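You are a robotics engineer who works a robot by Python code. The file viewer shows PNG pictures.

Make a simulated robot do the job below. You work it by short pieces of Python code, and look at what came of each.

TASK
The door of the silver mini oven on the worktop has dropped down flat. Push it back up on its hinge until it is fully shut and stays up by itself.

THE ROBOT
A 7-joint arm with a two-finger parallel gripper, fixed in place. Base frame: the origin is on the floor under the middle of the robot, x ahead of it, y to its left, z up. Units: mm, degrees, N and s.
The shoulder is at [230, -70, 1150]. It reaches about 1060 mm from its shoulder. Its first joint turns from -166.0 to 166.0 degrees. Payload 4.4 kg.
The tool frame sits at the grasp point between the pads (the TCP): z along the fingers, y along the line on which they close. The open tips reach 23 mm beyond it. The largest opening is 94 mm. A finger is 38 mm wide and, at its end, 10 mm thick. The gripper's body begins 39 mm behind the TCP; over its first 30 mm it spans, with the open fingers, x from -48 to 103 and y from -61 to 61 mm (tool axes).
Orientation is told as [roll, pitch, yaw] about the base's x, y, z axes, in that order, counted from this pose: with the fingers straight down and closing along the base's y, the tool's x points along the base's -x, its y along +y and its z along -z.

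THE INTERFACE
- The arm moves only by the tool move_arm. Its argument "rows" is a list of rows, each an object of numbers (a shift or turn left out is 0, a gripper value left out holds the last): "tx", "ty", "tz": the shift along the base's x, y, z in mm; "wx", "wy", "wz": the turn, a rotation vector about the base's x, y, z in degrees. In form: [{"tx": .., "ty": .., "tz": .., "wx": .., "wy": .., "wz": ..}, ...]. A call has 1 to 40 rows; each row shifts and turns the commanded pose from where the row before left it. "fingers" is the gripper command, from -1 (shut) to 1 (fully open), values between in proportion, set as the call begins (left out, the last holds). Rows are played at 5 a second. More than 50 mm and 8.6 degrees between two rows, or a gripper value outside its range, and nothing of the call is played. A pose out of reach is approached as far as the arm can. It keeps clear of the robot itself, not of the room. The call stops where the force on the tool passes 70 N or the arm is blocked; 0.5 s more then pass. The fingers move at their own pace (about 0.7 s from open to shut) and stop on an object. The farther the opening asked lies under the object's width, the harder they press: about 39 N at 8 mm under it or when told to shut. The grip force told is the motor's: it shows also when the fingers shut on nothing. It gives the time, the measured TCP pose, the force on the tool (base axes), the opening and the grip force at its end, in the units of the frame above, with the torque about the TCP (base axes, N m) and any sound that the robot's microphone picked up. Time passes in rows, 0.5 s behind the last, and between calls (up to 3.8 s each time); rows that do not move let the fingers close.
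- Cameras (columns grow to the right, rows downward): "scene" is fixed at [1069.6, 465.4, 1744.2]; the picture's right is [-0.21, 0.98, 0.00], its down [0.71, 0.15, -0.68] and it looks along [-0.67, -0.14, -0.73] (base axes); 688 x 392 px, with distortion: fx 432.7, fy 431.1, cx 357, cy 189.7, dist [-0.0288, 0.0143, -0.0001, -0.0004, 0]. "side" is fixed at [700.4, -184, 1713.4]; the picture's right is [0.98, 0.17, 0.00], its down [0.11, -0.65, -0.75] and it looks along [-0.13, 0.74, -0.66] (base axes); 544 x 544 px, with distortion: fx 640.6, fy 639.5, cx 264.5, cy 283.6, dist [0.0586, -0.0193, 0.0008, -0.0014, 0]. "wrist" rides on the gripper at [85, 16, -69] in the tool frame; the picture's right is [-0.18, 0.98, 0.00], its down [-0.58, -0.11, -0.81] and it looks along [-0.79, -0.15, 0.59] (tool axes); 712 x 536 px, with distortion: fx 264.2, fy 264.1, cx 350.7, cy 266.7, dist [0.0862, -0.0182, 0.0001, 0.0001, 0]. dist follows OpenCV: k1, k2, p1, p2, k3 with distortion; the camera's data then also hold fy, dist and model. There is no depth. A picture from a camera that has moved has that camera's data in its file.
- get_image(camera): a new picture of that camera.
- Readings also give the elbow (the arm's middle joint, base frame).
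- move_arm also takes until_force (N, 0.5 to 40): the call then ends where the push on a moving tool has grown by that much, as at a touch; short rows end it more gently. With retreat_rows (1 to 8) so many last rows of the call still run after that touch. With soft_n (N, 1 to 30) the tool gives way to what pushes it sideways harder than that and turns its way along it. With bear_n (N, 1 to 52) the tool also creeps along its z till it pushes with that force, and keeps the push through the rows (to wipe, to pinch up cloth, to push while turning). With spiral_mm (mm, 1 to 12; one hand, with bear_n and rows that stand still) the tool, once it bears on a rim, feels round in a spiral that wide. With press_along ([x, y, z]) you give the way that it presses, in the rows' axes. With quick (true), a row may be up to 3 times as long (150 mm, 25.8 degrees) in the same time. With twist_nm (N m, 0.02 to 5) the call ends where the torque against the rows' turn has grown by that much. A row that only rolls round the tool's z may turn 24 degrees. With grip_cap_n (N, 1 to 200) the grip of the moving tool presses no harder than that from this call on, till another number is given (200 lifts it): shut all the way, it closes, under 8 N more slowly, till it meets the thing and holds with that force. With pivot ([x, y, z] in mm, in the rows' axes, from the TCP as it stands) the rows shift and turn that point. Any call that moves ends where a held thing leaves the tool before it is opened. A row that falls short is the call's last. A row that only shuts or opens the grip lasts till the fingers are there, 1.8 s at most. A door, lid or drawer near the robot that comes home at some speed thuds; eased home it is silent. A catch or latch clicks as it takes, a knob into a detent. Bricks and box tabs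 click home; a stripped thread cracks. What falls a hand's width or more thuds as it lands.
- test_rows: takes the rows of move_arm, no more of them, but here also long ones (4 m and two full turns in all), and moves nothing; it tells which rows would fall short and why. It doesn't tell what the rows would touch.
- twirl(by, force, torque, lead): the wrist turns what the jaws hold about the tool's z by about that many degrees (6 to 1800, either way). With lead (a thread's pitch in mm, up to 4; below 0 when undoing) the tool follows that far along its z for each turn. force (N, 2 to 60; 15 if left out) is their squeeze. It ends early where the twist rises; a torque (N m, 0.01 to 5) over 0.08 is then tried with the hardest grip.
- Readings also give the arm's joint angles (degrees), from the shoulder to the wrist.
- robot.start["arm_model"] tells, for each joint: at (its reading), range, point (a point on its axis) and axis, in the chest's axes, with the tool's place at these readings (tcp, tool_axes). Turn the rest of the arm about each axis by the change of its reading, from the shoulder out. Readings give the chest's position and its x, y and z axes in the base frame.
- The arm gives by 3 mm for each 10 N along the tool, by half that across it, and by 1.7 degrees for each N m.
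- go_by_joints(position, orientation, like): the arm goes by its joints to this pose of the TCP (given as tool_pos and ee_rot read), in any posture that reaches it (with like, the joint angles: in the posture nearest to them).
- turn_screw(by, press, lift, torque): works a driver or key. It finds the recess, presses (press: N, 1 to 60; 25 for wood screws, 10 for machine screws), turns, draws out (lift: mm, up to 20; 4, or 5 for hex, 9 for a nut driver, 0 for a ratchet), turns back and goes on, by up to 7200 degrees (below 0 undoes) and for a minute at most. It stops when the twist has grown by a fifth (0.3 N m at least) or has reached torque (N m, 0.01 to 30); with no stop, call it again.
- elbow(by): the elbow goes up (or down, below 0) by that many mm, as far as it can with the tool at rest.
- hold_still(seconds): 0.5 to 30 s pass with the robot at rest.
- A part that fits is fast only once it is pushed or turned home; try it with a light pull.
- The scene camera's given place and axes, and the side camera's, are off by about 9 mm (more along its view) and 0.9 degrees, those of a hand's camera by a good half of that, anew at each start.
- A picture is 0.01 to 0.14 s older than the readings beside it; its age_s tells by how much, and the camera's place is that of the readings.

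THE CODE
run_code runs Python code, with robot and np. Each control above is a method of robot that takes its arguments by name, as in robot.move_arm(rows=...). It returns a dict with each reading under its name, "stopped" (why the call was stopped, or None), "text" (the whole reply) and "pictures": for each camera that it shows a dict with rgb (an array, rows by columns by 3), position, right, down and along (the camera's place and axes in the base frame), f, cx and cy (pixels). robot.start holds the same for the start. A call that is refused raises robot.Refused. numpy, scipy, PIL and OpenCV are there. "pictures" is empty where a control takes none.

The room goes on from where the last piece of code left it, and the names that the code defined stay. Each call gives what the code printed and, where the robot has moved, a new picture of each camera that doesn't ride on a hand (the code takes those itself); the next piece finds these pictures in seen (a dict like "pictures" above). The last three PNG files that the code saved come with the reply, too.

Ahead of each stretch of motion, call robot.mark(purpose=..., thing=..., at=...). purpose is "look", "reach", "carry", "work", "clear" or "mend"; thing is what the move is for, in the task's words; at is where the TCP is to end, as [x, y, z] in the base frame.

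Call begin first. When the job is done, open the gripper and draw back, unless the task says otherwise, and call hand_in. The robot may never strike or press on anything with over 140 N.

Request:
begin()

```text
The code runs in /workdir/runs/start0.
t: 0.0
tool_pos: [330.8, 439.8, 1372.4]
ee_rot: [-0.1, 0.0, 0.0]
force: [0.3, -0.4, -0.4]
torque: [0.02, 0.03, -0.01]
opening: 94.1
gripper_force: 0.0
joint angles: [-78.2, 8.2, 0.8, 95.3, -0.1, 76.5, 79.0]
elbow: [253.3, 35.1, 1606.5]
chest position: [229.9, 1.2, 1150.0]
chest axes: [[1.0, 0.0, -0.0009], [0.0, 1.0, -0.0004], [0.0009, 0.0004, 1.0]]
at 0 s; pictures: scene, side
```

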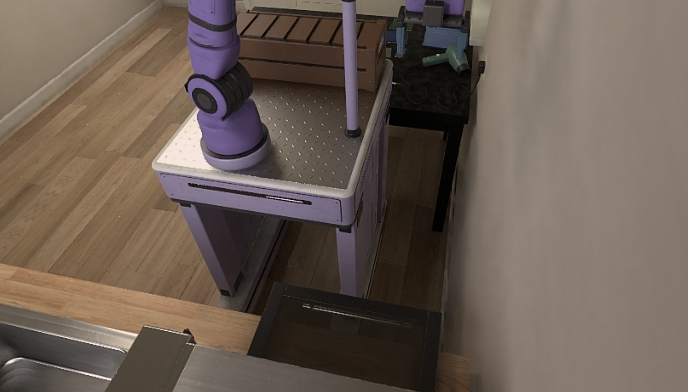

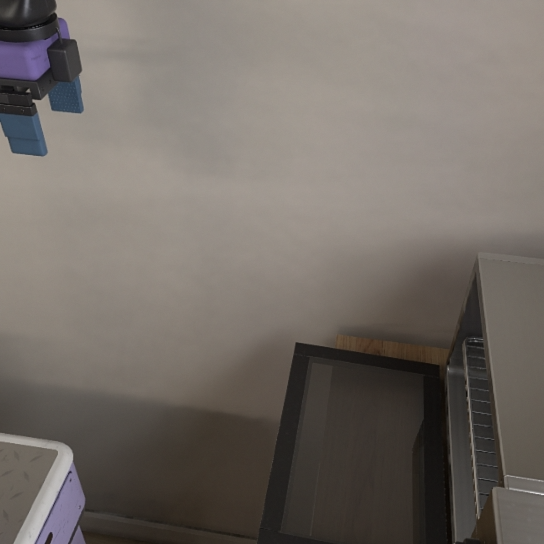

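```python
from PIL import Image
import json
s=robot.start
for k,v in s.items():
    if k not in('pictures',): print(k,v)
P={}
for c in ['scene','side','wrist']:
    r=robot.get_image(camera=c)
    p=r['pictures'][c]; P[c]=p
    print(c,{k:v for k,v in p.items() if k!='rgb'})
    im=Image.fromarray(p['rgb']); im=im.resize((im.width*2,im.height*2),Image.LANCZOS); im.save(c+'.png')
```

```text
stopped None
text t: 0.0
tool_pos: [330.8, 439.8, 1372.4]
ee_rot: [-0.1, 0.0, 0.0]
force: [0.3, -0.4, -0.4]
torque: [0.02, 0.03, -0.01]
opening: 94.1
gripper_force: 0.0
joint angles: [-78.2, 8.2, 0.8, 95.3, -0.1, 76.5, 79.0]
elbow: [253.3, 35.1, 1606.5]
chest position: [229.9, 1.2, 1150.0]
chest axes: [[1.0, 0.0, -0.0009], [0.0, 1.0, -0.0004], [0.0009, 0.0004, 1.0]]
t 0.0
tool_pos [330.8, 439.8, 1372.4]
ee_rot [-0.1, 0.0, 0.0]
force [0.3, -0.4, -0.4]
torque [0.02, 0.03, -0.01]
opening 94.1
gripper_force 0.0
joint angles [-78.2, 8.2, 0.8, 95.3, -0.1, 76.5, 79.0]
elbow [253.3, 35.1, 1606.5]
chest position [229.9, 1.2, 1150.0]
chest axes [[1.0, 0.0, -0.0009], [0.0, 1.0, -0.0004], [0.0009, 0.0004, 1.0]]
arm_model {'at': [-78.17, 8.2, 0.84, 95.29, -0.13, 76.51, 79.03], 'range': [[-164.0, 164.0], [-84.0, 118.0], [-147.0, 147.0], [2.0, 147.0], [-164.0, 164.0], [-115.0, 115.0], [-172.0, 172.0]], 'point': [[-0.9, -70.4, -159.5], [-1.0, -70.5, 0.5], [3.0, -51.0, 139.0], [20.1, 35.1, 456.2], [46.6, 171.0, 466.1], [98.7, 439.5, 400.6], [98.7, 439.6, 330.6]], 'axis': [[0.0009, 0.0004, -1.0], [-0.9787, 0.2051, -0.0008], [0.0284, 0.1392, 0.9899], [-0.9816, 0.1909, 0.0013], [0.1853, 0.9547, -0.2327], [-0.9817, 0.1904, -0.0008], [0.0009, 0.0004, -1.0]], 'slides': [False, False, False, False, False, False, False], 'tcp': [98.8, 439.6, 223.6], 'tool_axes': [[-1.0, 0.0, -0.0009], [0.0, 1.0, 0.0004], [0.0009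, 0.0004, -1.0]]}
scene {'position': array([1069.6,  465.4, 1744.2]), 'right': array([-0.2097,  0.9778,  0.    ]), 'down': array([ 0.7138,  0.1531, -0.6834]), 'along': array([-0.6682, -0.1433, -0.7301]), 'f': 432.7, 'cx': 357.0, 'cy': 189.7, 'fy': 431.1, 'dist': array([-0.0288,  0.0143, -0.0001, -0.0004,  0.    ]), 'model': 'radial', 'age_s': 0.117}
side {'position': array([ 700.4, -184. , 1713.4]), 'right': array([0.9848, 0.1739, 0.    ]), 'down': array([ 0.1148, -0.6498, -0.7514]), 'along': array([-0.1307,  0.74  , -0.6598]), 'f': 640.6, 'cx': 264.5, 'cy': 283.6, 'fy': 639.5, 'dist': array([ 0.0586, -0.0193,  0.0008, -0.0014,  0.    ]), 'model': 'radial', 'age_s': 0.117}
wrist {'position': array([ 246.1,  455.9, 1441. ]), 'right': array([ 1.838e-01,  9.830e-01, -4.000e-04]), 'down': array([ 0.5819, -0.1085,  0.8061]), 'along': array([ 0.7922, -0.1484, -0.5919]), 'f': 264.2, 'cx': 350.7, 'cy': 266.7, 'fy': 264.1, 'dist': array([ 0.0862, -0.0182,  0.0001,  0.0001,  0.    ]), 'model': 'radial', 'age_s': 0.107}
at 0 s; pictures: scene.png, side.png, wrist.png
```

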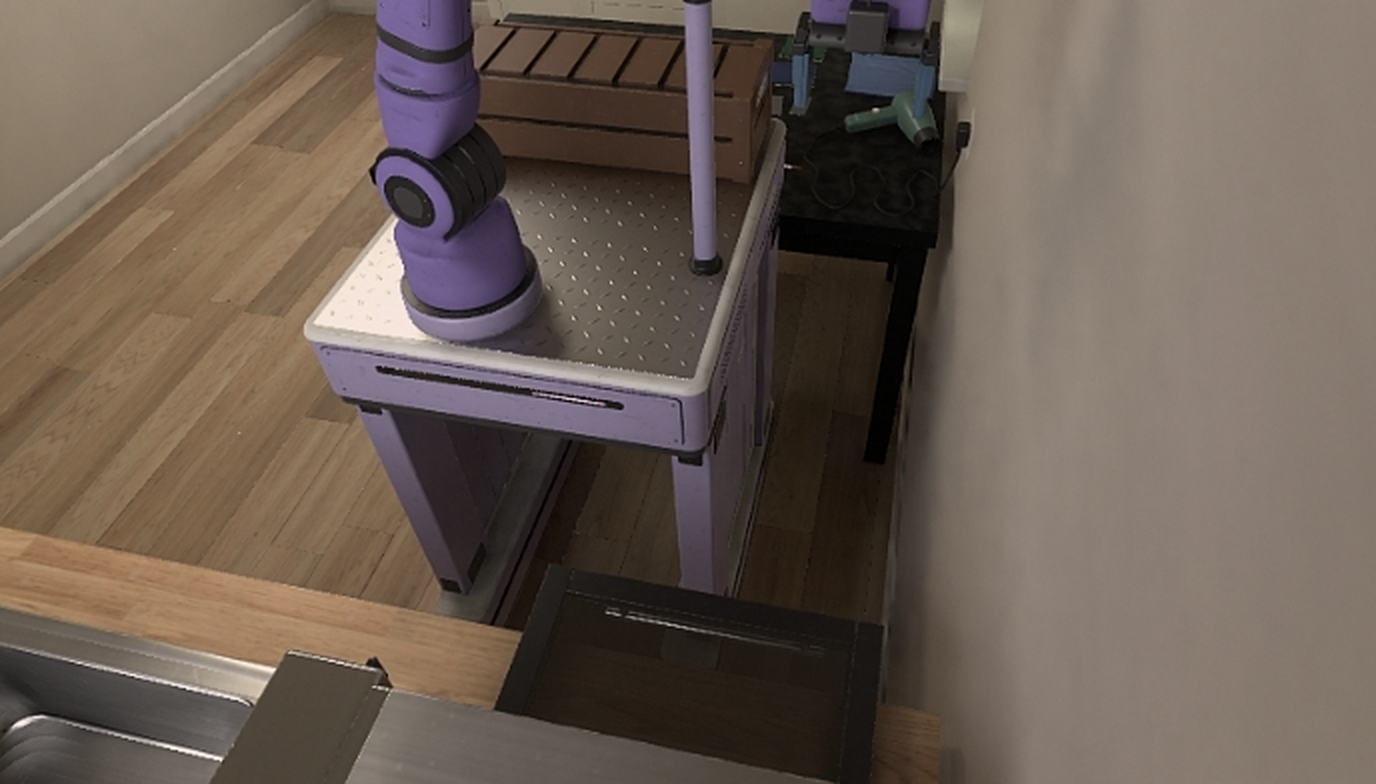

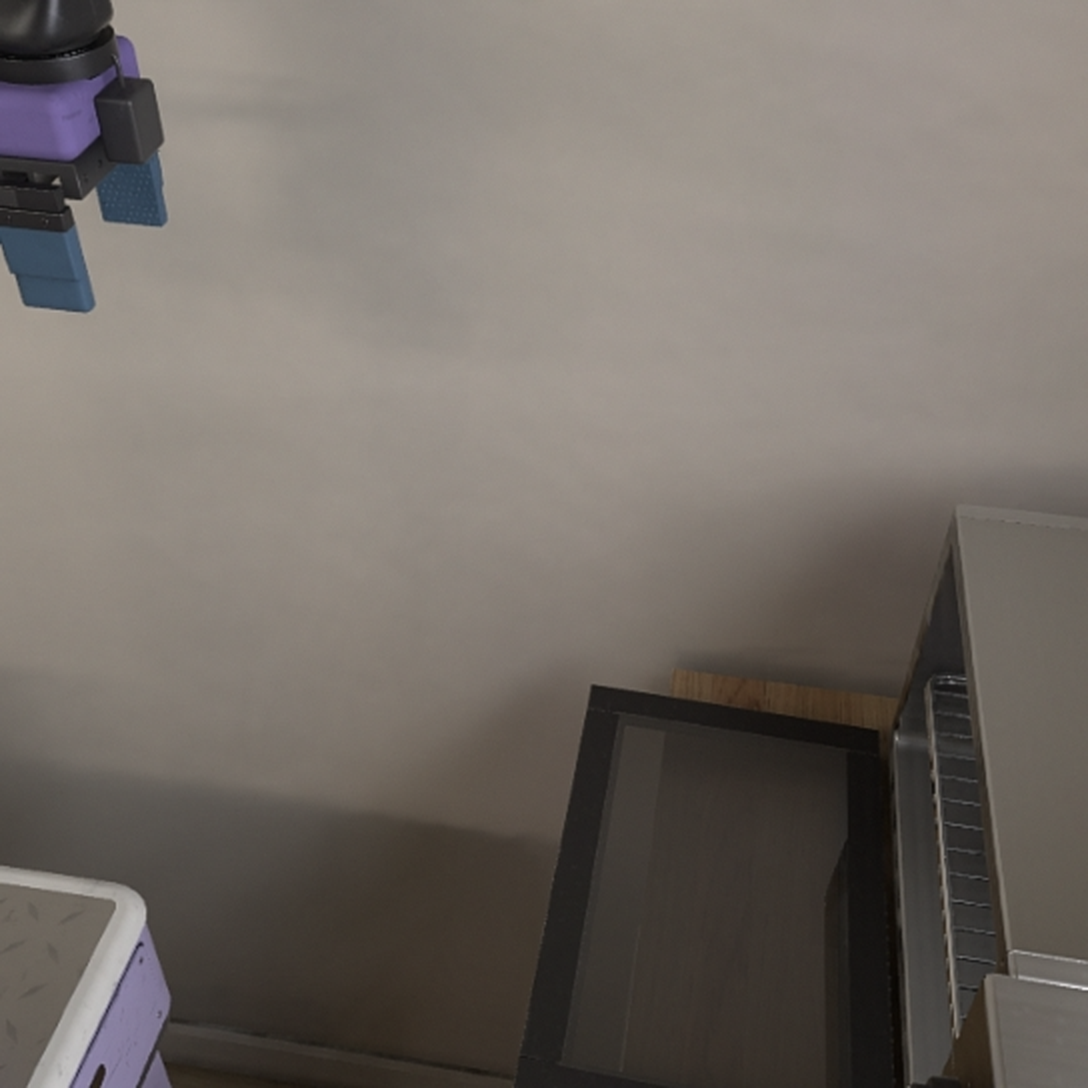

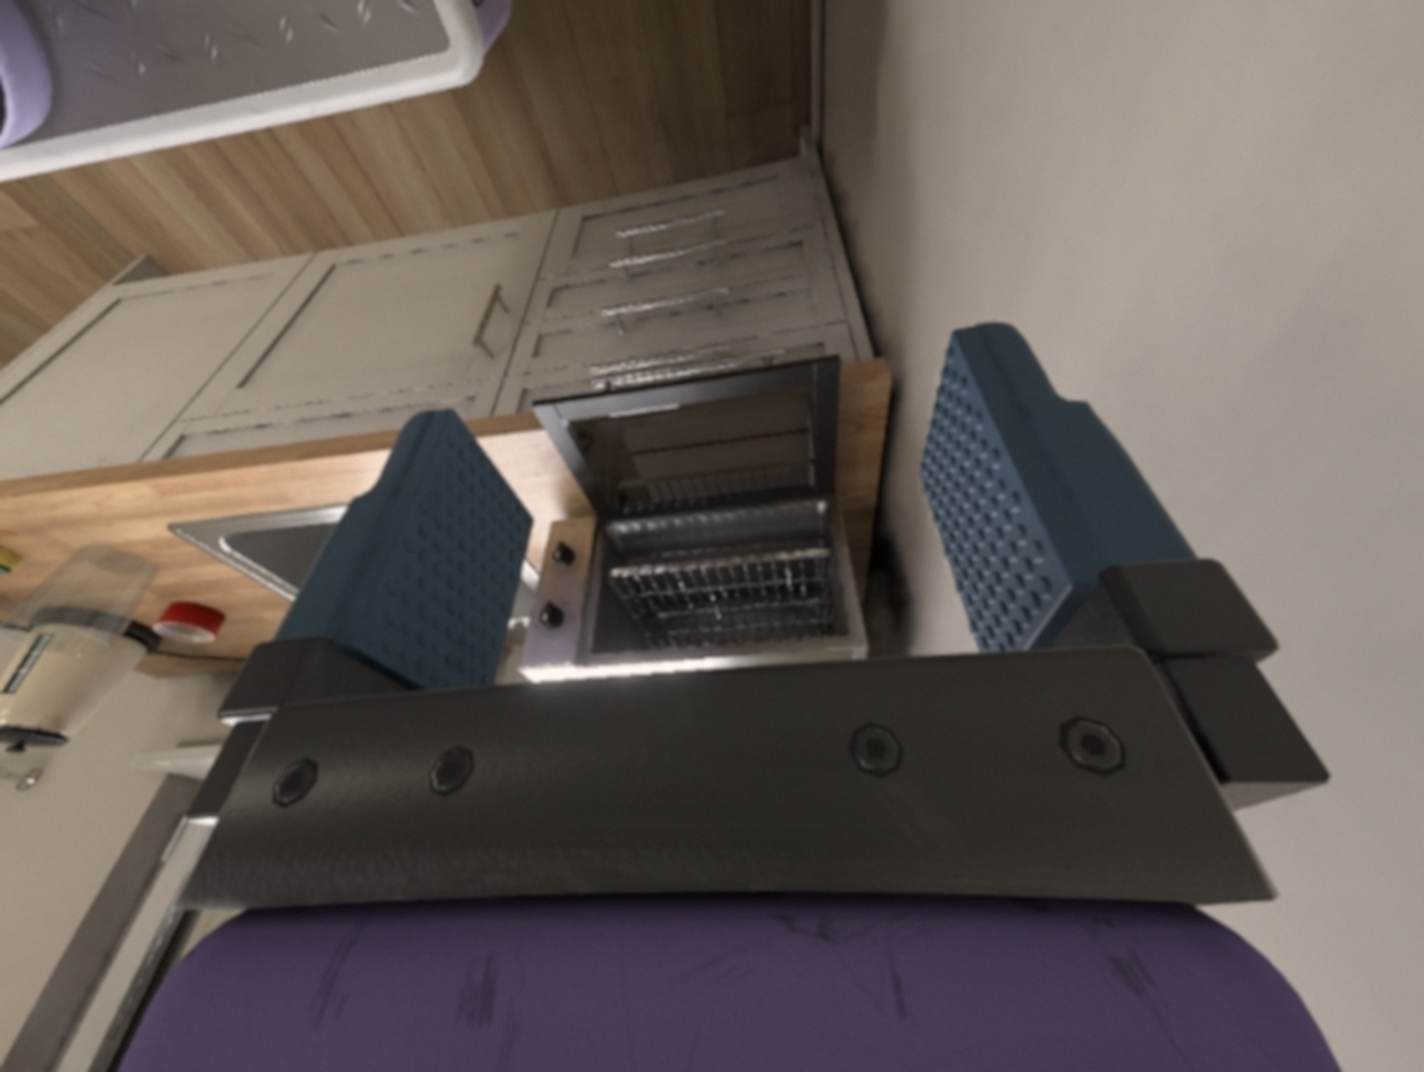

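```python
import cv2
from PIL import ImageDraw
def crop(p,box,k,name,gamma=0.6,step=20):
    x0,y0,x1,y1=box
    a=p['rgb'][y0:y1,x0:x1].astype(float)/255
    a=(a**gamma*255).astype(np.uint8)
    im=Image.fromarray(a).resize(((x1-x0)*k,(y1-y0)*k),Image.BICUBIC)
    d=ImageDraw.Draw(im)
    for x in range((x0//step+1)*step,x1,step):
        X=(x-x0+.5)*k; d.line([(X,0),(X,8)],fill='yellow'); d.text((X+2,8),str(x),fill='yellow')
    for y in range((y0//step+1)*step,y1,step):
        Y=(y-y0+.5)*k; d.line([(0,Y),(8,Y)],fill='yellow'); d.text((10,Y-5),str(y),fill='yellow')
    im.save(name)
crop(P['scene'],(120,260,500,392),4,'a.png')
crop(P['side'],(240,230,544,544),4,'b.png')
crop(P['wrist'],(240,150,470,350),6,'c.png')
```

```text
at 0 s; pictures: a.png, b.png, c.png
```

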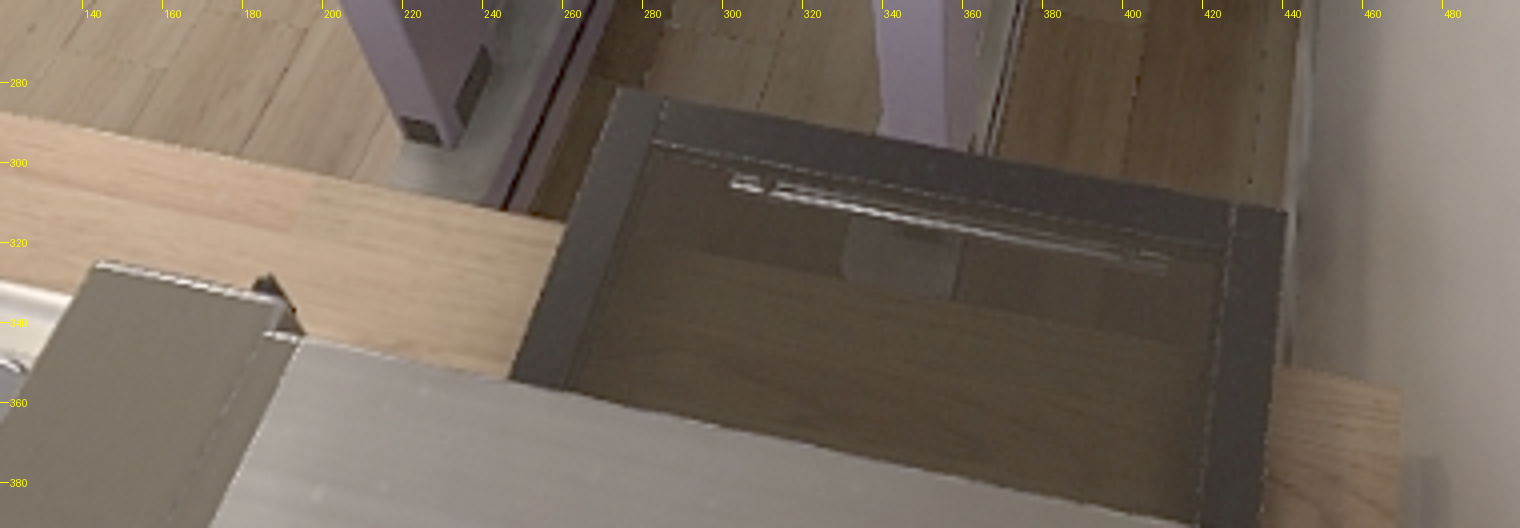

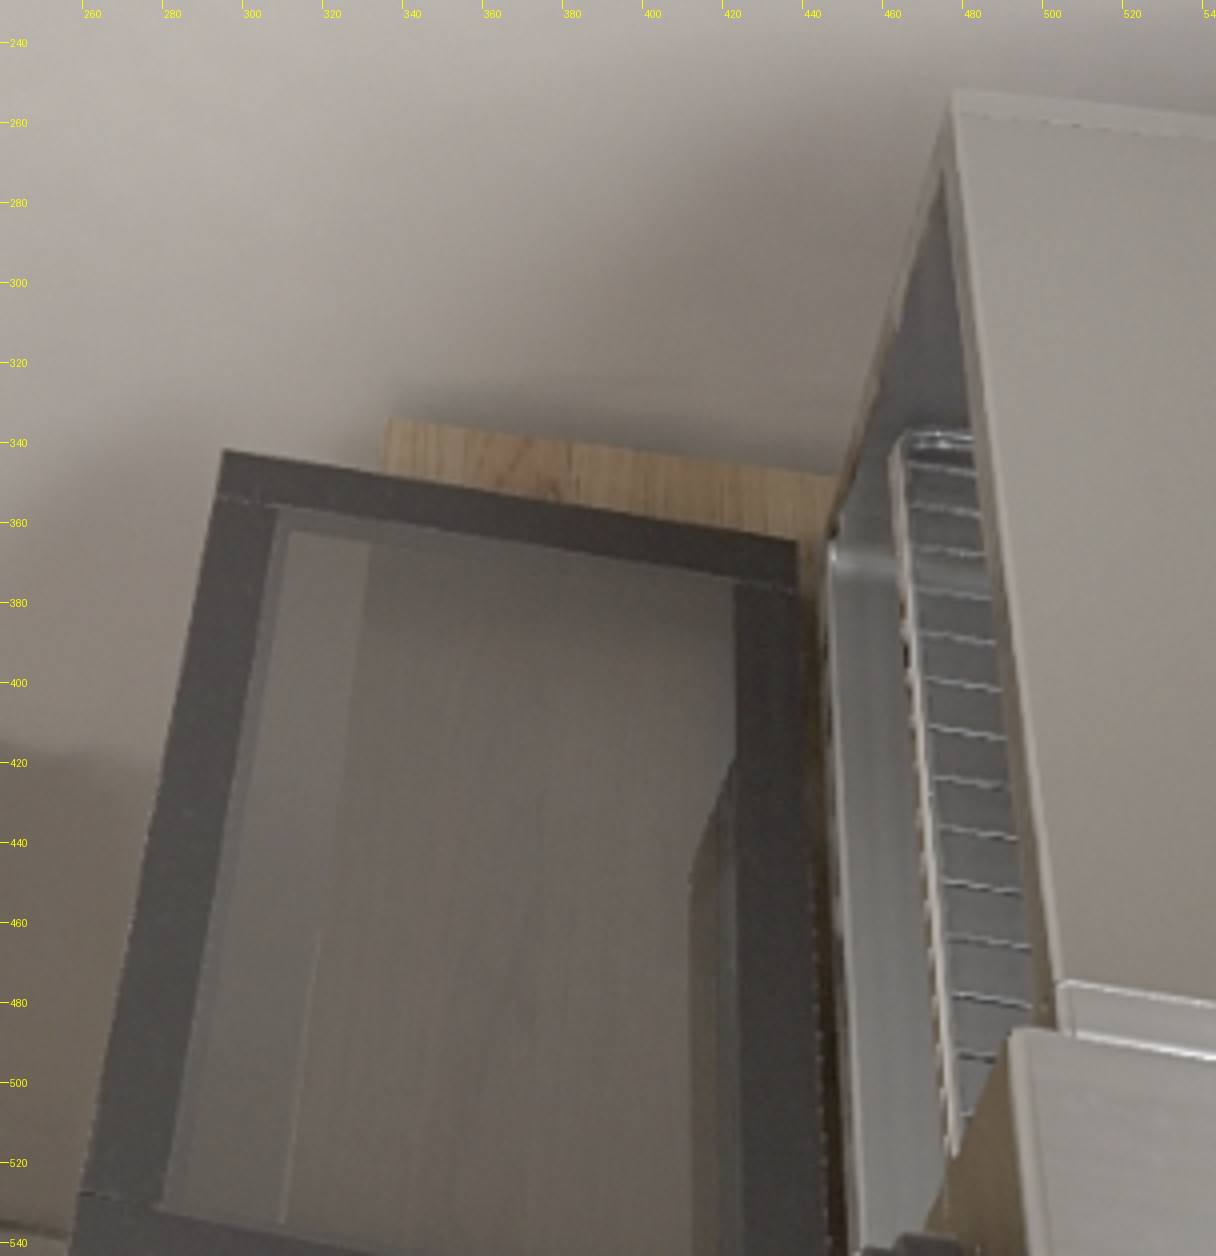

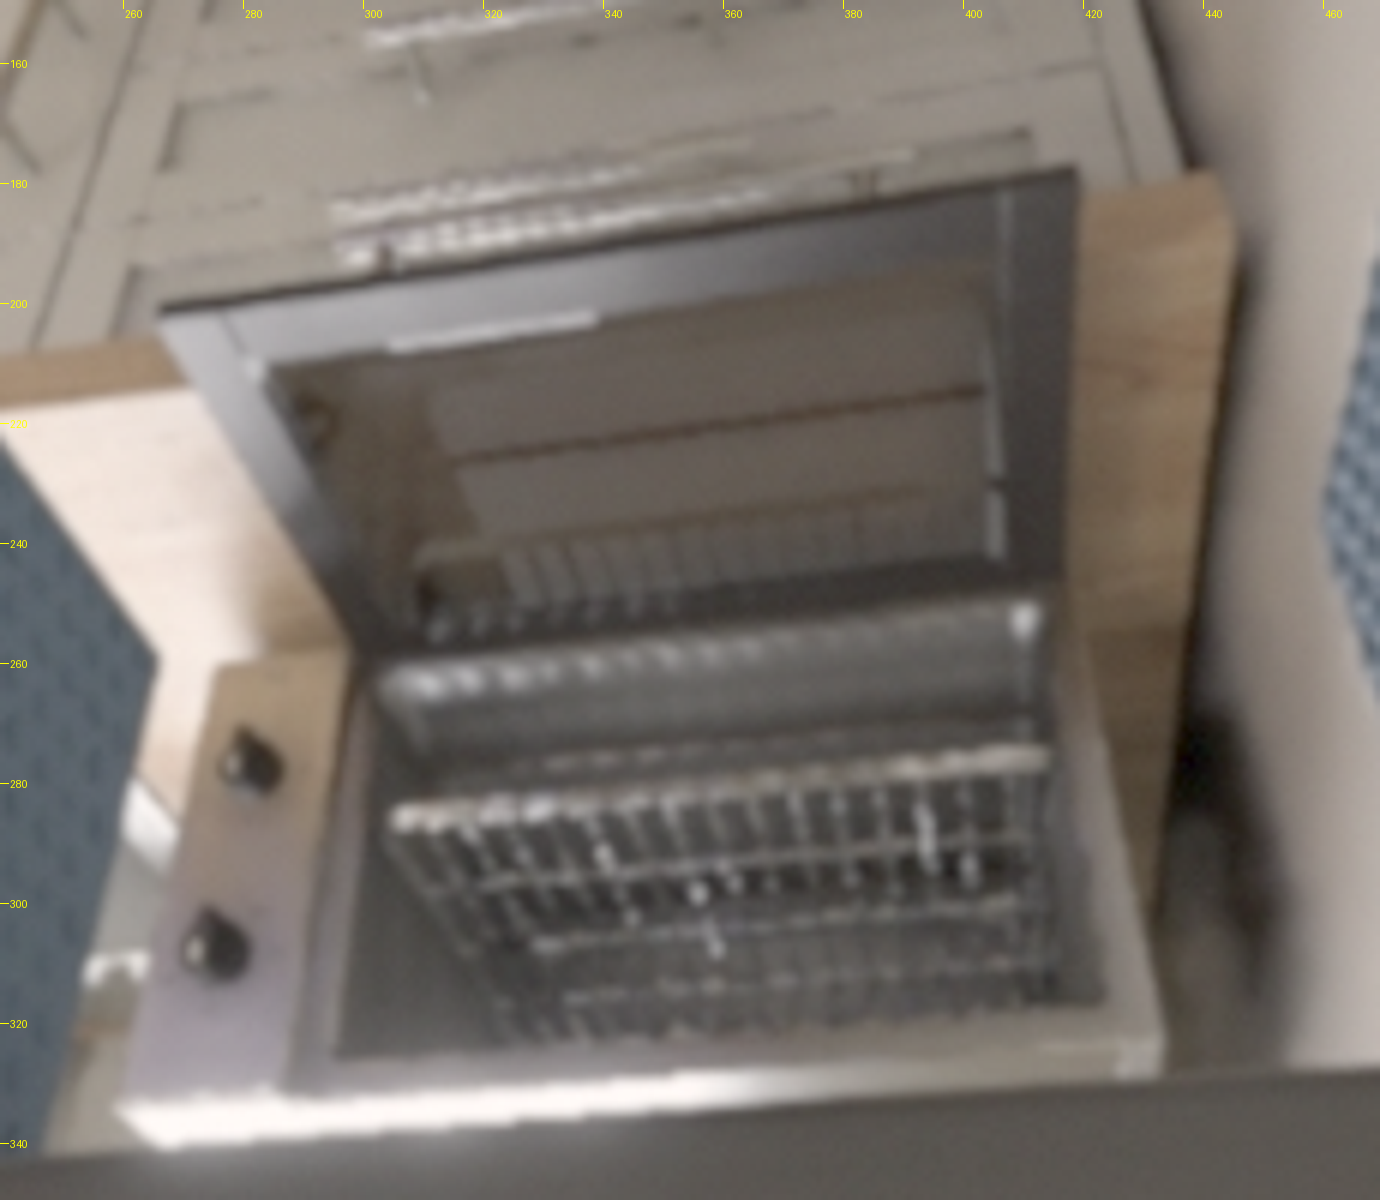

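```python
def ray(p,uv):
    K=np.array([[p['f'],0,p['cx']],[0,p['fy'],p['cy']],[0,0,1]])
    x,y=cv2.undistortPoints(np.array([[uv]],float),K,np.array(p['dist']))[0,0]
    d=x*np.array(p['right'])+y*np.array(p['down'])+np.array(p['along'])
    return np.array(p['position'],float),d/np.linalg.norm(d)
def proj(p,X):
    X=np.atleast_2d(np.array(X,float))-p['position']
    c=np.stack([X@p['right'],X@p['down'],X@p['along']],1)
    K=np.array([[p['f'],0,p['cx']],[0,p['fy'],p['cy']],[0,0,1]])
    return cv2.projectPoints(c,np.zeros(3),np.zeros(3),K,np.array(p['dist']))[0][:,0]
def tri(obs):
    A=np.zeros((3,3));b=np.zeros(3);R=[ray(p,uv) for p,uv in obs]
    for o,d in R:
        M=np.eye(3)-np.outer(d,d);A+=M;b+=M@o
    X=np.linalg.solve(A,b)
    return X.round(1),[round(float(np.linalg.norm(np.cross(X-o,d))),1) for o,d in R]
def onpl(p,uv,ax,val):
    o,d=ray(p,uv);return (o+d*(val-o[ax])/d[ax]).round(1)
sc=lambda x,y:(P['scene'],(120+x/4-.5,260+y/4-.5))
sd=lambda x,y:(P['side'],(240+x/4-.5,230+y/4-.5))
wr=lambda x,y:(P['wrist'],(240+x/6-.5,150+y/6-.5))
pts={
'door free +y':[sc(1287,211),sd(223,450),wr(1077,177)],
'door free -y':[sc(617,88),wr(160,317)],
'door free -y seam':[sc(668,97),sd(80,1192),wr(220,312)],
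'door free +y seam':[sc(1234,202),sd(216,496),wr(1005,186)],
'door hinge +y':[sd(797,541),wr(1062,580)],
'worktop corner':[sc(1400,390),sd(388,417),wr(1236,220)],
'oven top +y':[sd(952,90),wr(1165,1040)],
'panel top -y':[sc(95,262),wr(117,1105)],
'panel top +y':[sc(280,297),sd(1012,1030),wr(283,1098)],
'oven top seam':[sc(303,339),sd(1058,982)],
'handle end -y':[sc(730,180),wr(340,250)],
'handle end +y':[sc(1168,263),wr(915,160)],
'handle post -y':[sc(768,187),wr(385,250)],
'handle post +y':[sc(1128,255),wr(865,170)],
}
for k,o in pts.items(): print(k,*tri(o))
```

```text
door free +y [626.3 542.  940.7] [4.7, 4.7, 5.6]
door free -y [628.2 183.2 934.6] [5.5, 5.5]
door free -y seam [626.  214.1 942.1] [8.0, 5.1, 8.5]
door free +y seam [626.4 516.2 939.9] [4.3, 4.8, 5.4]
door hinge +y [853.7 535.9 941. ] [1.4, 1.4]
worktop corner [690.2 610.1 901.7] [3.7, 5.1, 4.9]
oven top +y [ 866.1  540.9 1170.3] [1.0, 1.0]
panel top -y [ 860.   102.2 1164.2] [5.9, 5.9]
panel top +y [ 857.2  178.1 1168.9] [5.4, 3.6, 4.8]
oven top seam [ 869.7  195.9 1163.8] [3.1, 3.1]
handle end -y [644.4 246.4 886.6] [5.5, 5.5]
handle end +y [644.7 486.5 888. ] [4.8, 4.8]
handle post -y [645.4 267.3 889.6] [6.7, 6.7]
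handle post +y [644.8 465.9 888.7] [4.2, 4.2]
at 0 s; pictures: none, as the robot has not moved
```

```python
from scipy.spatial.transform import Rotation as Rot
h=lambda c,x,y:(P[c],(x/2-.5,y/2-.5))
print('stand corner',tri([h('scene',706,388),h('side',140,895),h('wrist',476,78)]))
print('pole foot',onpl(*h('scene',706,268),2,990))
for n,uv in [('drawer1 handle',(592,370)),('d2',(603,313)),('d3',(612,266))]:
    print(n,[onpl(*h('wrist',*uv),0,x) for x in (670,685,700)])
print('worktop lower edge',onpl(*wr(1215,172),0,690),onpl(*wr(1236,220),0,690))
# finger tips in the fixed cameras
tcp=np.array(s['tool_pos'])
for c in('scene','side'):
    print(c,proj(P[c],[tcp+[dx,dy,-23] for dy in(-52,52) for dx in(-19,19)]).round(1)*2+1)
am=s['arm_model'];CP=np.array(s['chest position']);CA=np.array(s['chest axes']).T
def fk(q):
    R=np.eye(3);t=np.zeros(3);pts=[]
    for i in range(7):
        p=np.array(am['point'][i]);a=np.array(am['axis'][i]);a=a/np.linalg.norm(a)
        pts.append(R@p+t)
        Ri=Rot.from_rotvec(a*np.radians(q[i]-am['at'][i])).as_matrix()
        t=t+R@(p-Ri@p);R=R@Ri
    pts.append(R@np.array(am['tcp'])+t)
    return np.array([CP+CA@p for p in pts]),CA@R@np.array(am['tool_axes']).T
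print(fk(s['joint angles'])[0].round())
def rows_from(path):
    # path: list of (x,y,z,tilt below horizontal)
    path=np.array(path,float);d=np.diff(path,axis=0)
    return [dict(tx=float(a[0]),ty=float(a[1]),tz=float(a[2]),wy=float(a[3])) for a in d]
A=np.array([*tcp,90.]);B=np.array([565,365,870,18.])
N=20
path=[A+(B-A)*i/N for i in range(N+1)]
print(robot.test_rows(rows=rows_from(path))['text'])
```

```text
stand corner (array([343.3, 287.6, 944.2]), [13.3, 3.3, 12.9])
pole foot [176.4 261.3 990. ]
drawer1 handle [array([670. , 221.5, 822. ]), array([685. , 213.2, 800.1]), array([700. , 204.9, 778.2])]
d2 [array([670. , 222.3, 685.1]), array([685. , 214.1, 658.4]), array([700. , 205.8, 631.6])]
d3 [array([670. , 223.4, 549.9]), array([685. , 215.1, 518.3]), array([700. , 206.9, 486.8])]
worktop lower edge [690.  603.8 866.9] [690.  605.9 898.9]
scene [[803.8  78.6]
 [798.   98.6]
 [916.2  90.6]
 [914.  111.2]]
side [[ 15.6 310. ]
 [ 81.4 316.6]
 [ 95.6 224.8]
 [155.2 230.4]]
[[ 229.  -69.  991.]
 [ 229.  -69. 1151.]
 [ 233.  -50. 1289.]
 [ 250.   36. 1606.]
 [ 277.  172. 1616.]
 [ 329.  441. 1550.]
 [ 329.  441. 1480.]
 [ 329.  441. 1373.]]
every row is in reach
at 0 s; pictures: scene, side
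```

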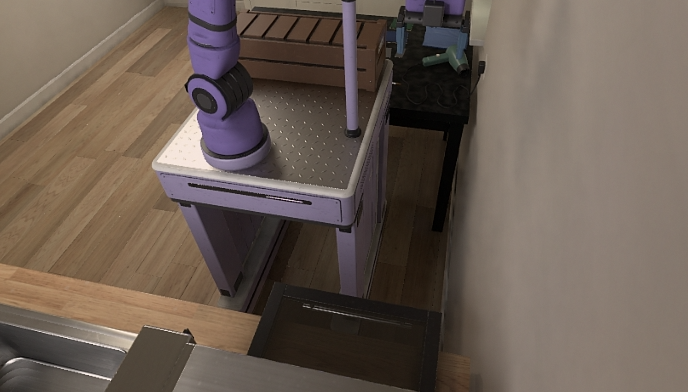

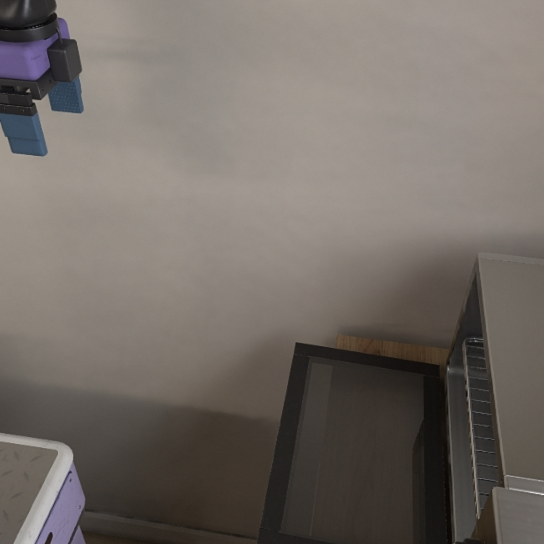

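```python
crop(P['scene'],(380,0,490,80),10,'a.png',step=10)
crop(P['side'],(0,0,120,170),7,'b.png',step=10)
crop(P['wrist'],(280,160,430,220),10,'c.png',gamma=1.0,step=10)
```

```text
at 0 s; pictures: a.png, b.png, c.png
```

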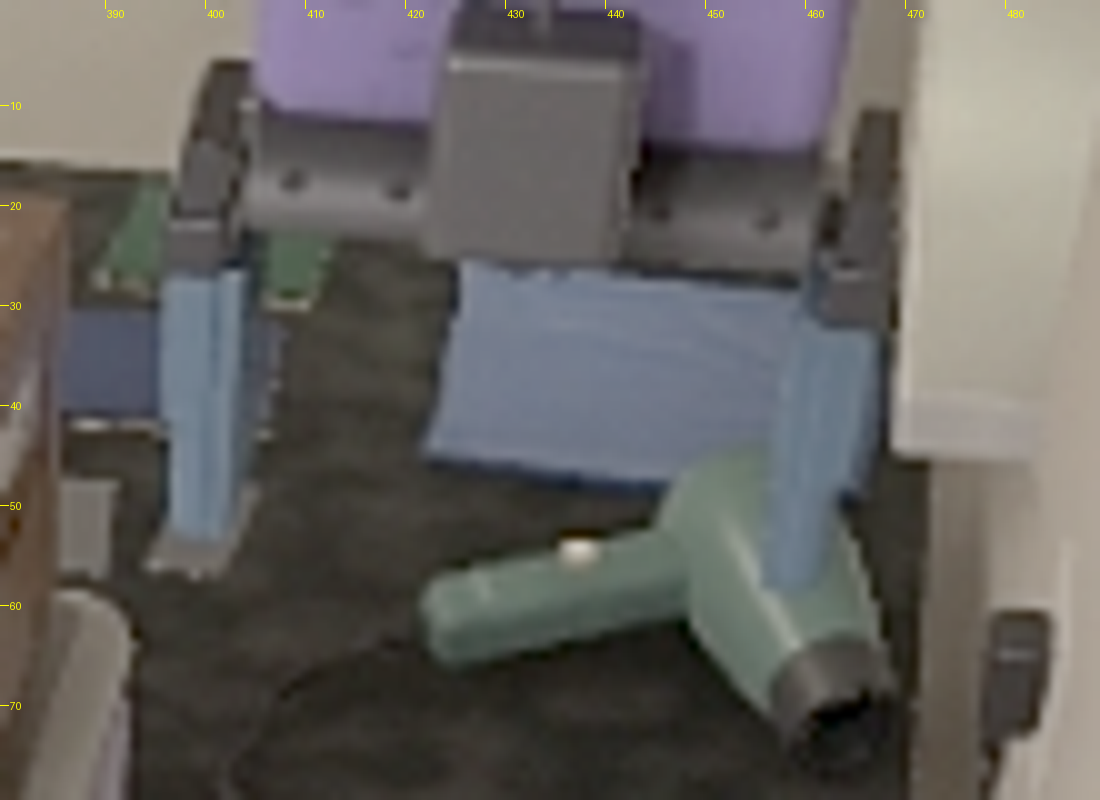

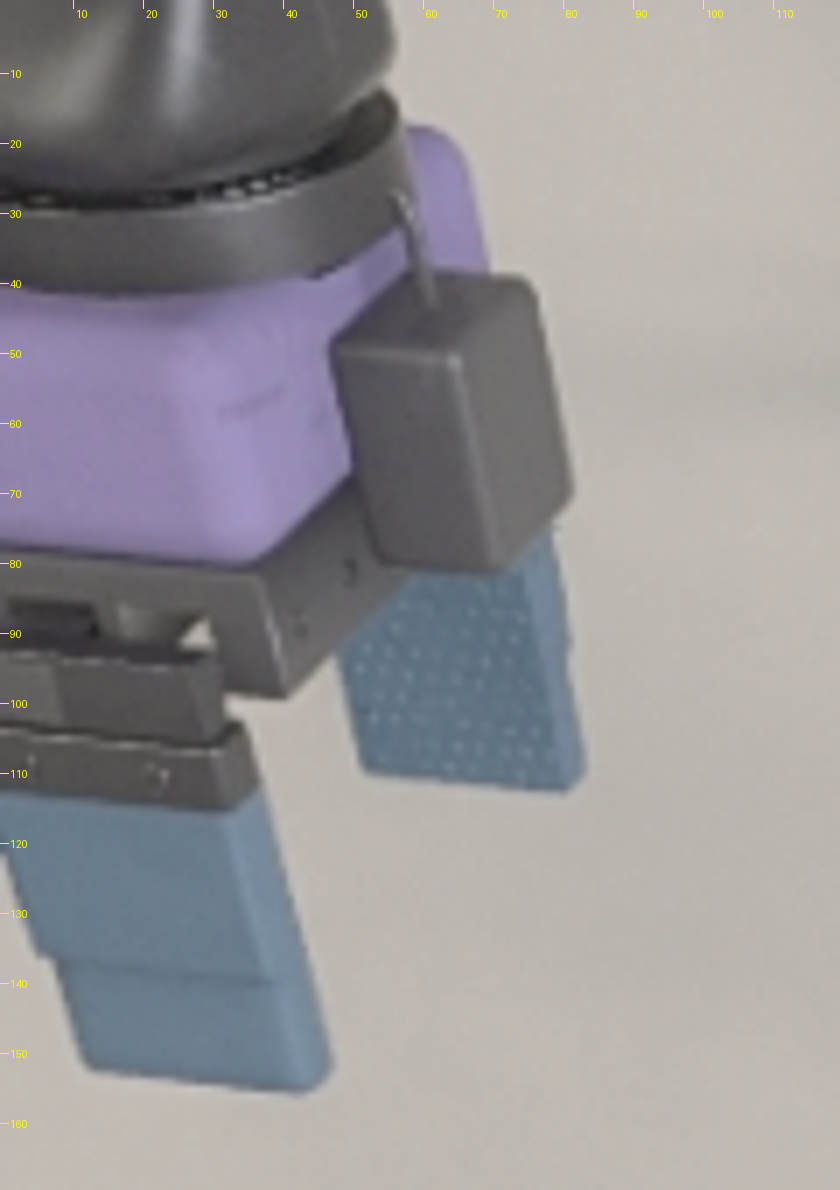

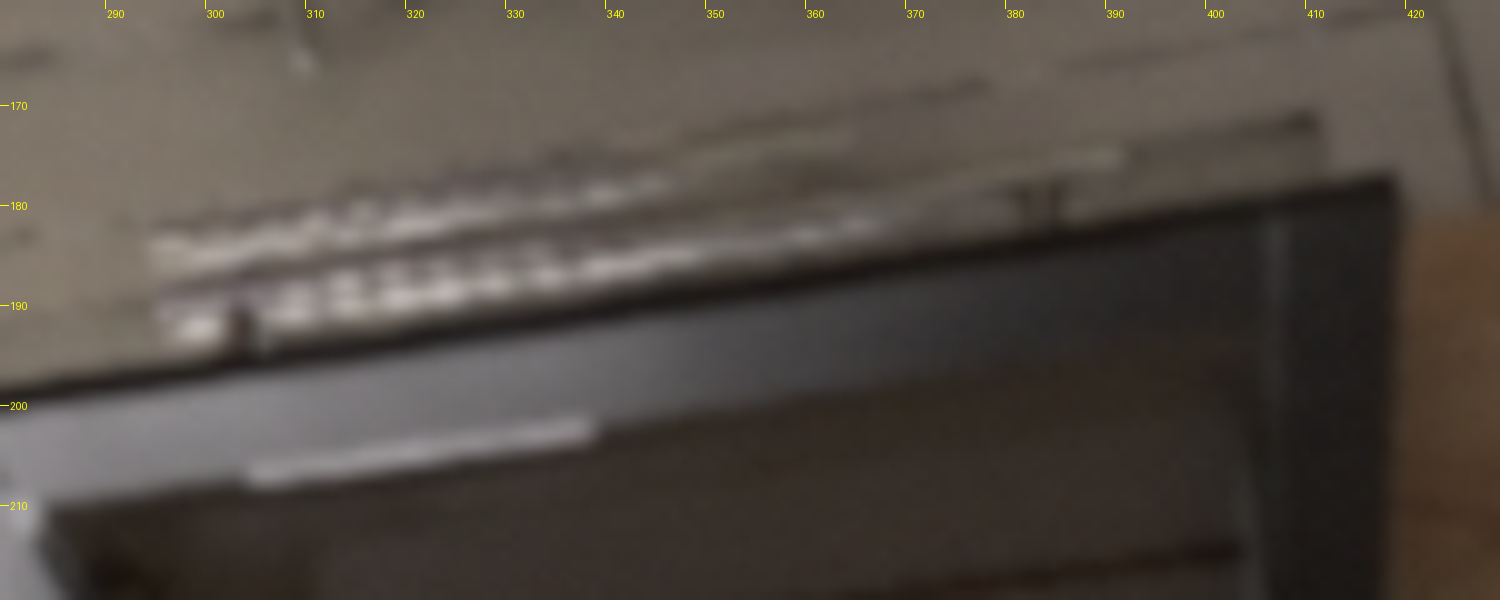

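```python
from scipy.optimize import least_squares
def adj(p,c):
    q=dict(p);R=Rot.from_rotvec(np.radians(c[3:])).as_matrix()
    q['position']=np.array(p['position'])+c[:3]
    for k in('right','down','along'): q[k]=R@np.array(p[k])
    return q
names=list(pts);X0=np.array([tri(pts[k])[0] for k in names])
cn=['scene','side','wrist']
def cname(p): return [c for c in cn if P[c] is p][0]
known=[('scene',(399.2,53.6),tcp+[19,-52,-23]),('scene',(458.3,58.5),tcp+[19,52,-23]),
 ('side',(28,154),tcp+[0,-57,-23]),('side',(66,111.5),tcp+[0,47,-23])]
def res(v):
    C={c:adj(P[c],v[6*i:6*i+6]) for i,c in enumerate(cn)};X=dict(zip(names,v[18:].reshape(-1,3)))
    r=[]
    for i,sg in enumerate([1,1,.6]): r+=list(v[6*i:6*i+3]/(6*sg))+list(v[6*i+3:6*i+6]/(.55*sg))
    for k in names:
        for p,uv in pts[k]: r+=list((proj(C[cname(p)],X[k])[0]-uv)/0.8)
    for c,uv,Y in known: r+=list((proj(C[c],Y)[0]-uv)/1.0)
    for k in['door free -y','door free -y seam','door free +y seam']: r.append((X[k][2]-X['door free +y'][2])/.5)
    r.append((X['handle end -y'][2]-X['handle end +y'][2])/.5)
    r.append((X['oven top +y'][2]-X['oven top seam'][2])/.5)
    return np.array(r)
o=least_squares(res,np.r_[np.zeros(18),X0.ravel()],loss='soft_l1')
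print(o.x[:18].reshape(3,6).round(2),o.cost)
for k,x in zip(names,o.x[18:].reshape(-1,3)): print(k,x.round(1))
C={c:adj(P[c],o.x[6*i:6*i+6]) for i,c in enumerate(cn)}
print('stand inner corner',tri([(C['scene'],(348,189)),(C['side'],(58,450)),(C['wrist'],(225,24))]))
def Rt(tilt): return Rot.from_euler('y',tilt-90,degrees=True).as_matrix()@np.diag([-1,1,-1])
def ik(q,pose):
    q=np.array(q,float)
    def e(q):
        p,R=fk(q);return np.r_[(p[-1]-pose[:3])/300,Rot.from_matrix(R@Rt(pose[3]).T).as_rotvec()]
    for _ in range(8):
        e0=e(q);J=np.stack([(e(q+np.eye(7)[i]*.01)-e0)/.01 for i in range(7)],1)
        q=q-np.linalg.pinv(J)@e0
    return q
def bez(ps,N,ease=True):
    ps=np.array(ps,float);out=[]
    for i in range(N+1):
        t=i/N
        if ease: t=0.5*t+0.5*(3*t*t-2*t**3)
        a=ps.copy()
        while len(a)>1:a=a[:-1]*(1-t)+a[1:]*t
        out.append(a[0])
    return out
path=bez([A,[545,405,1130,40],[565,400,905,20]],18)
more=[[590,400,862,20],[636,400,862,20],[640,400,960,35],[690,400,1070,55],[790,400,1143,75]]
q=s['joint angles']
for p_ in path+more:
    q=ik(q,np.array(p_));f=fk(q)[0];print(np.round(p_),q.round(),f[3].round(),f[5].round())
print(robot.test_rows(rows=rows_from(path+more))['text'])
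```

```text
[[-2.7  -0.01 -1.02 -0.45  0.43  0.02]
 [-1.41 -4.69  3.65 -0.25 -0.29  0.37]
 [ 1.9   0.41 -3.77  0.19  0.08 -0.06]] 6.3739898606818945
door free +y [621.4 537.7 941.7]
door free -y [622.3 183.9 941.6]
door free -y seam [622.6 211.2 941.7]
door free +y seam [621.7 511.8 941.7]
door hinge +y [853.7 536.4 936.1]
worktop corner [685.2 605.  903.9]
oven top +y [ 863.9  540.2 1167.5]
panel top -y [ 854.2  102.  1164.2]
panel top +y [ 853.8  175.6 1167.7]
oven top seam [ 865.8  190.7 1167.5]
handle end -y [637.9 246.4 893.9]
handle end +y [637.8 483.7 893.9]
handle post -y [638.9 267.  895.7]
handle post +y [637.9 463.3 895.6]
stand inner corner (array([325.9, 273.1, 944.8]), [4.6, 1.3, 3.7])
[ 331.  440. 1372.   90.] [-78.   8.   1.  96.  -0.  76.  79.] [ 251.   36. 1606.] [ 331.  440. 1549.]
[ 344.  438. 1357.   87.] [-78.   8.   0.  98.  -3.  74.  79.] [ 251.   37. 1606.] [ 335.  438. 1534.]
[ 361.  435. 1337.   83.] [-78.   9.  -0. 100.  -7.  70.  80.] [ 252.   39. 1605.] [ 339.  435. 1513.]
[ 380.  432. 1314.   78.] [-78.   9.  -1. 103. -12.  66.  82.] [ 253.   43. 1604.] [ 344.  432. 1488.]
[ 400.  429. 1288.   73.] [-79.  10.  -2. 106. -18.  61.  84.] [ 255.   50. 1603.] [ 349.  429. 1458.]
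[ 420.  425. 1260.   68.] [-79.  11.  -4. 109. -25.  56.  89.] [ 257.   61. 1599.] [ 355.  425. 1425.]
[ 441.  422. 1230.   63.] [-80.  13.  -6. 112. -32.  51.  94.] [ 259.   76. 1595.] [ 360.  422. 1388.]
[ 461.  418. 1199.   58.] [-81.  16.  -8. 115. -41.  47. 102.] [ 260.   95. 1588.] [ 366.  418. 1349.]
[ 479.  415. 1167.   52.] [-83.  19. -11. 118. -50.  43. 111.] [ 260.  120. 1578.] [ 372.  415. 1307.]
[ 496.  412. 1134.   48.] [-85.  23. -15. 120. -60.  40. 121.] [ 257.  149. 1564.] [ 377.  412. 1265.]
[ 512.  410. 1102.   43.] [-88.  28. -19. 121. -70.  39. 131.] [ 252.  182. 1545.] [ 382.  410. 1222.]
[ 525.  408. 1070.   38.] [-90.  33. -22. 122. -78.  38. 142.] [ 245.  216. 1521.] [ 386.  408. 1181.]
[ 536.  406. 1040.   34.] [-91.  38. -25. 122. -86.  38. 152.] [ 239.  249. 1494.] [ 390.  406. 1140.]
[ 545.  404. 1011.   31.] [-92.  43. -26. 122. -91.  39. 160.] [ 234.  278. 1465.] [ 393.  404. 1102.]
[552. 403. 984.  28.] [-92.  48. -27. 121. -95.  40. 167.] [ 232.  302. 1435.] [ 396.  403. 1067.]
[557. 402. 959.  25.] [-93.  52. -27. 120. -98.  42. 172.] [ 230.  322. 1407.] [ 397.  402. 1035.]
[561. 401. 938.  23.] [-93.  56. -27. 119. -99.  44. 176.] [ 230.  338. 1382.] [ 398.  401. 1007.]
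[564. 400. 920.  21.] [ -93.   59.  -27.  118. -100.   46.  178.] [ 229.  350. 1360.] [399. 400. 984.]
[565. 400. 905.  20.] [ -93.   61.  -26.  117. -100.   47.  180.] [ 228.  358. 1342.] [399. 400. 966.]
[590 400 862  20] [ -90.   67.  -26.  113. -102.   46.  183.] [ 249.  374. 1299.] [424. 400. 923.]
[636 400 862  20] [ -86.   68.  -28.  110. -106.   44.  183.] [ 278.  375. 1291.] [470. 400. 923.]
[640 400 960  35] [ -85.   52.  -31.  115. -101.   27.  166.] [ 285.  316. 1411.] [ 495.  400. 1062.]
[ 690  400 1070   55] [-25.  40.  37. 107. -82.  50. 114.] [ 515.   92. 1484.] [ 589.  400. 1215.]
[ 790  400 1143   75] [-16.  45.  43.  83. -48.  59.  72.] [ 559.   57. 1458.] [ 744.  400. 1314.]
every row is in reach
at 0 s; pictures: scene, side
```

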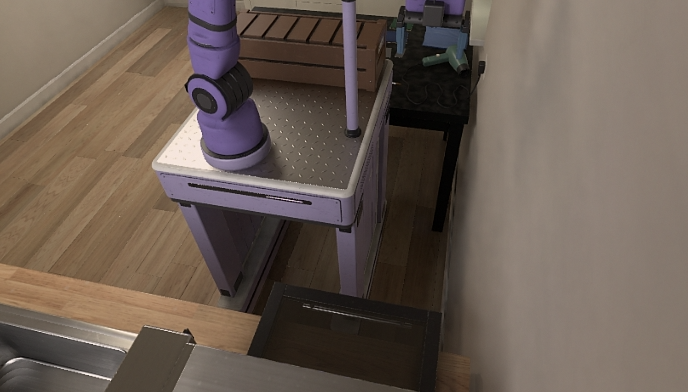

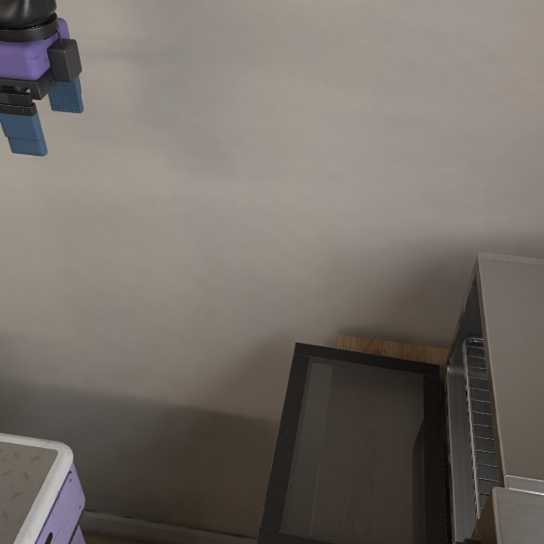

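```python
def show(r): print({k:r.get(k) for k in('stopped','t','tool_pos','ee_rot','force','torque','opening','joint angles','elbow')}); print([l for l in r['text'].split('\n') if not any(l.startswith(k) for k in('t:','tool_pos','ee_rot','force','torque','opening','gripper','joint','elbow','chest'))])
def wshot(name='w.png',k=2):
    p=robot.get_image(camera='wrist')['pictures']['wrist']
    im=Image.fromarray(p['rgb']);im.resize((im.width*k,im.height*k),Image.LANCZOS).save(name);return p
path=bez([A,[555,410,1130,45],[562,405,915,21]],18)
robot.mark(purpose='reach',thing='door of the mini oven',at=[562,405,915])
r=robot.move_arm(rows=rows_from(path[:11]),fingers=-1);show(r)
if r['stopped'] is None and r['elbow'][0]>265:
    r=robot.move_arm(rows=rows_from(path[10:]));show(r)
W1=wshot()
```

```text
{'stopped': None, 't': 3.1, 'tool_pos': [515.8, 414.4, 1103.0], 'ee_rot': [0.1, -44.2, 0.0], 'force': [-0.9, 0.3, 0.3], 'torque': [0.0, 0.01, 0.02], 'opening': 0.0, 'joint angles': [-87.3, 27.5, -19.2, 119.6, -64.5, 36.9, 125.8], 'elbow': [255.4, 178.6, 1545.9]}
[]
at 3 s; pictures: scene, side, w.png
```

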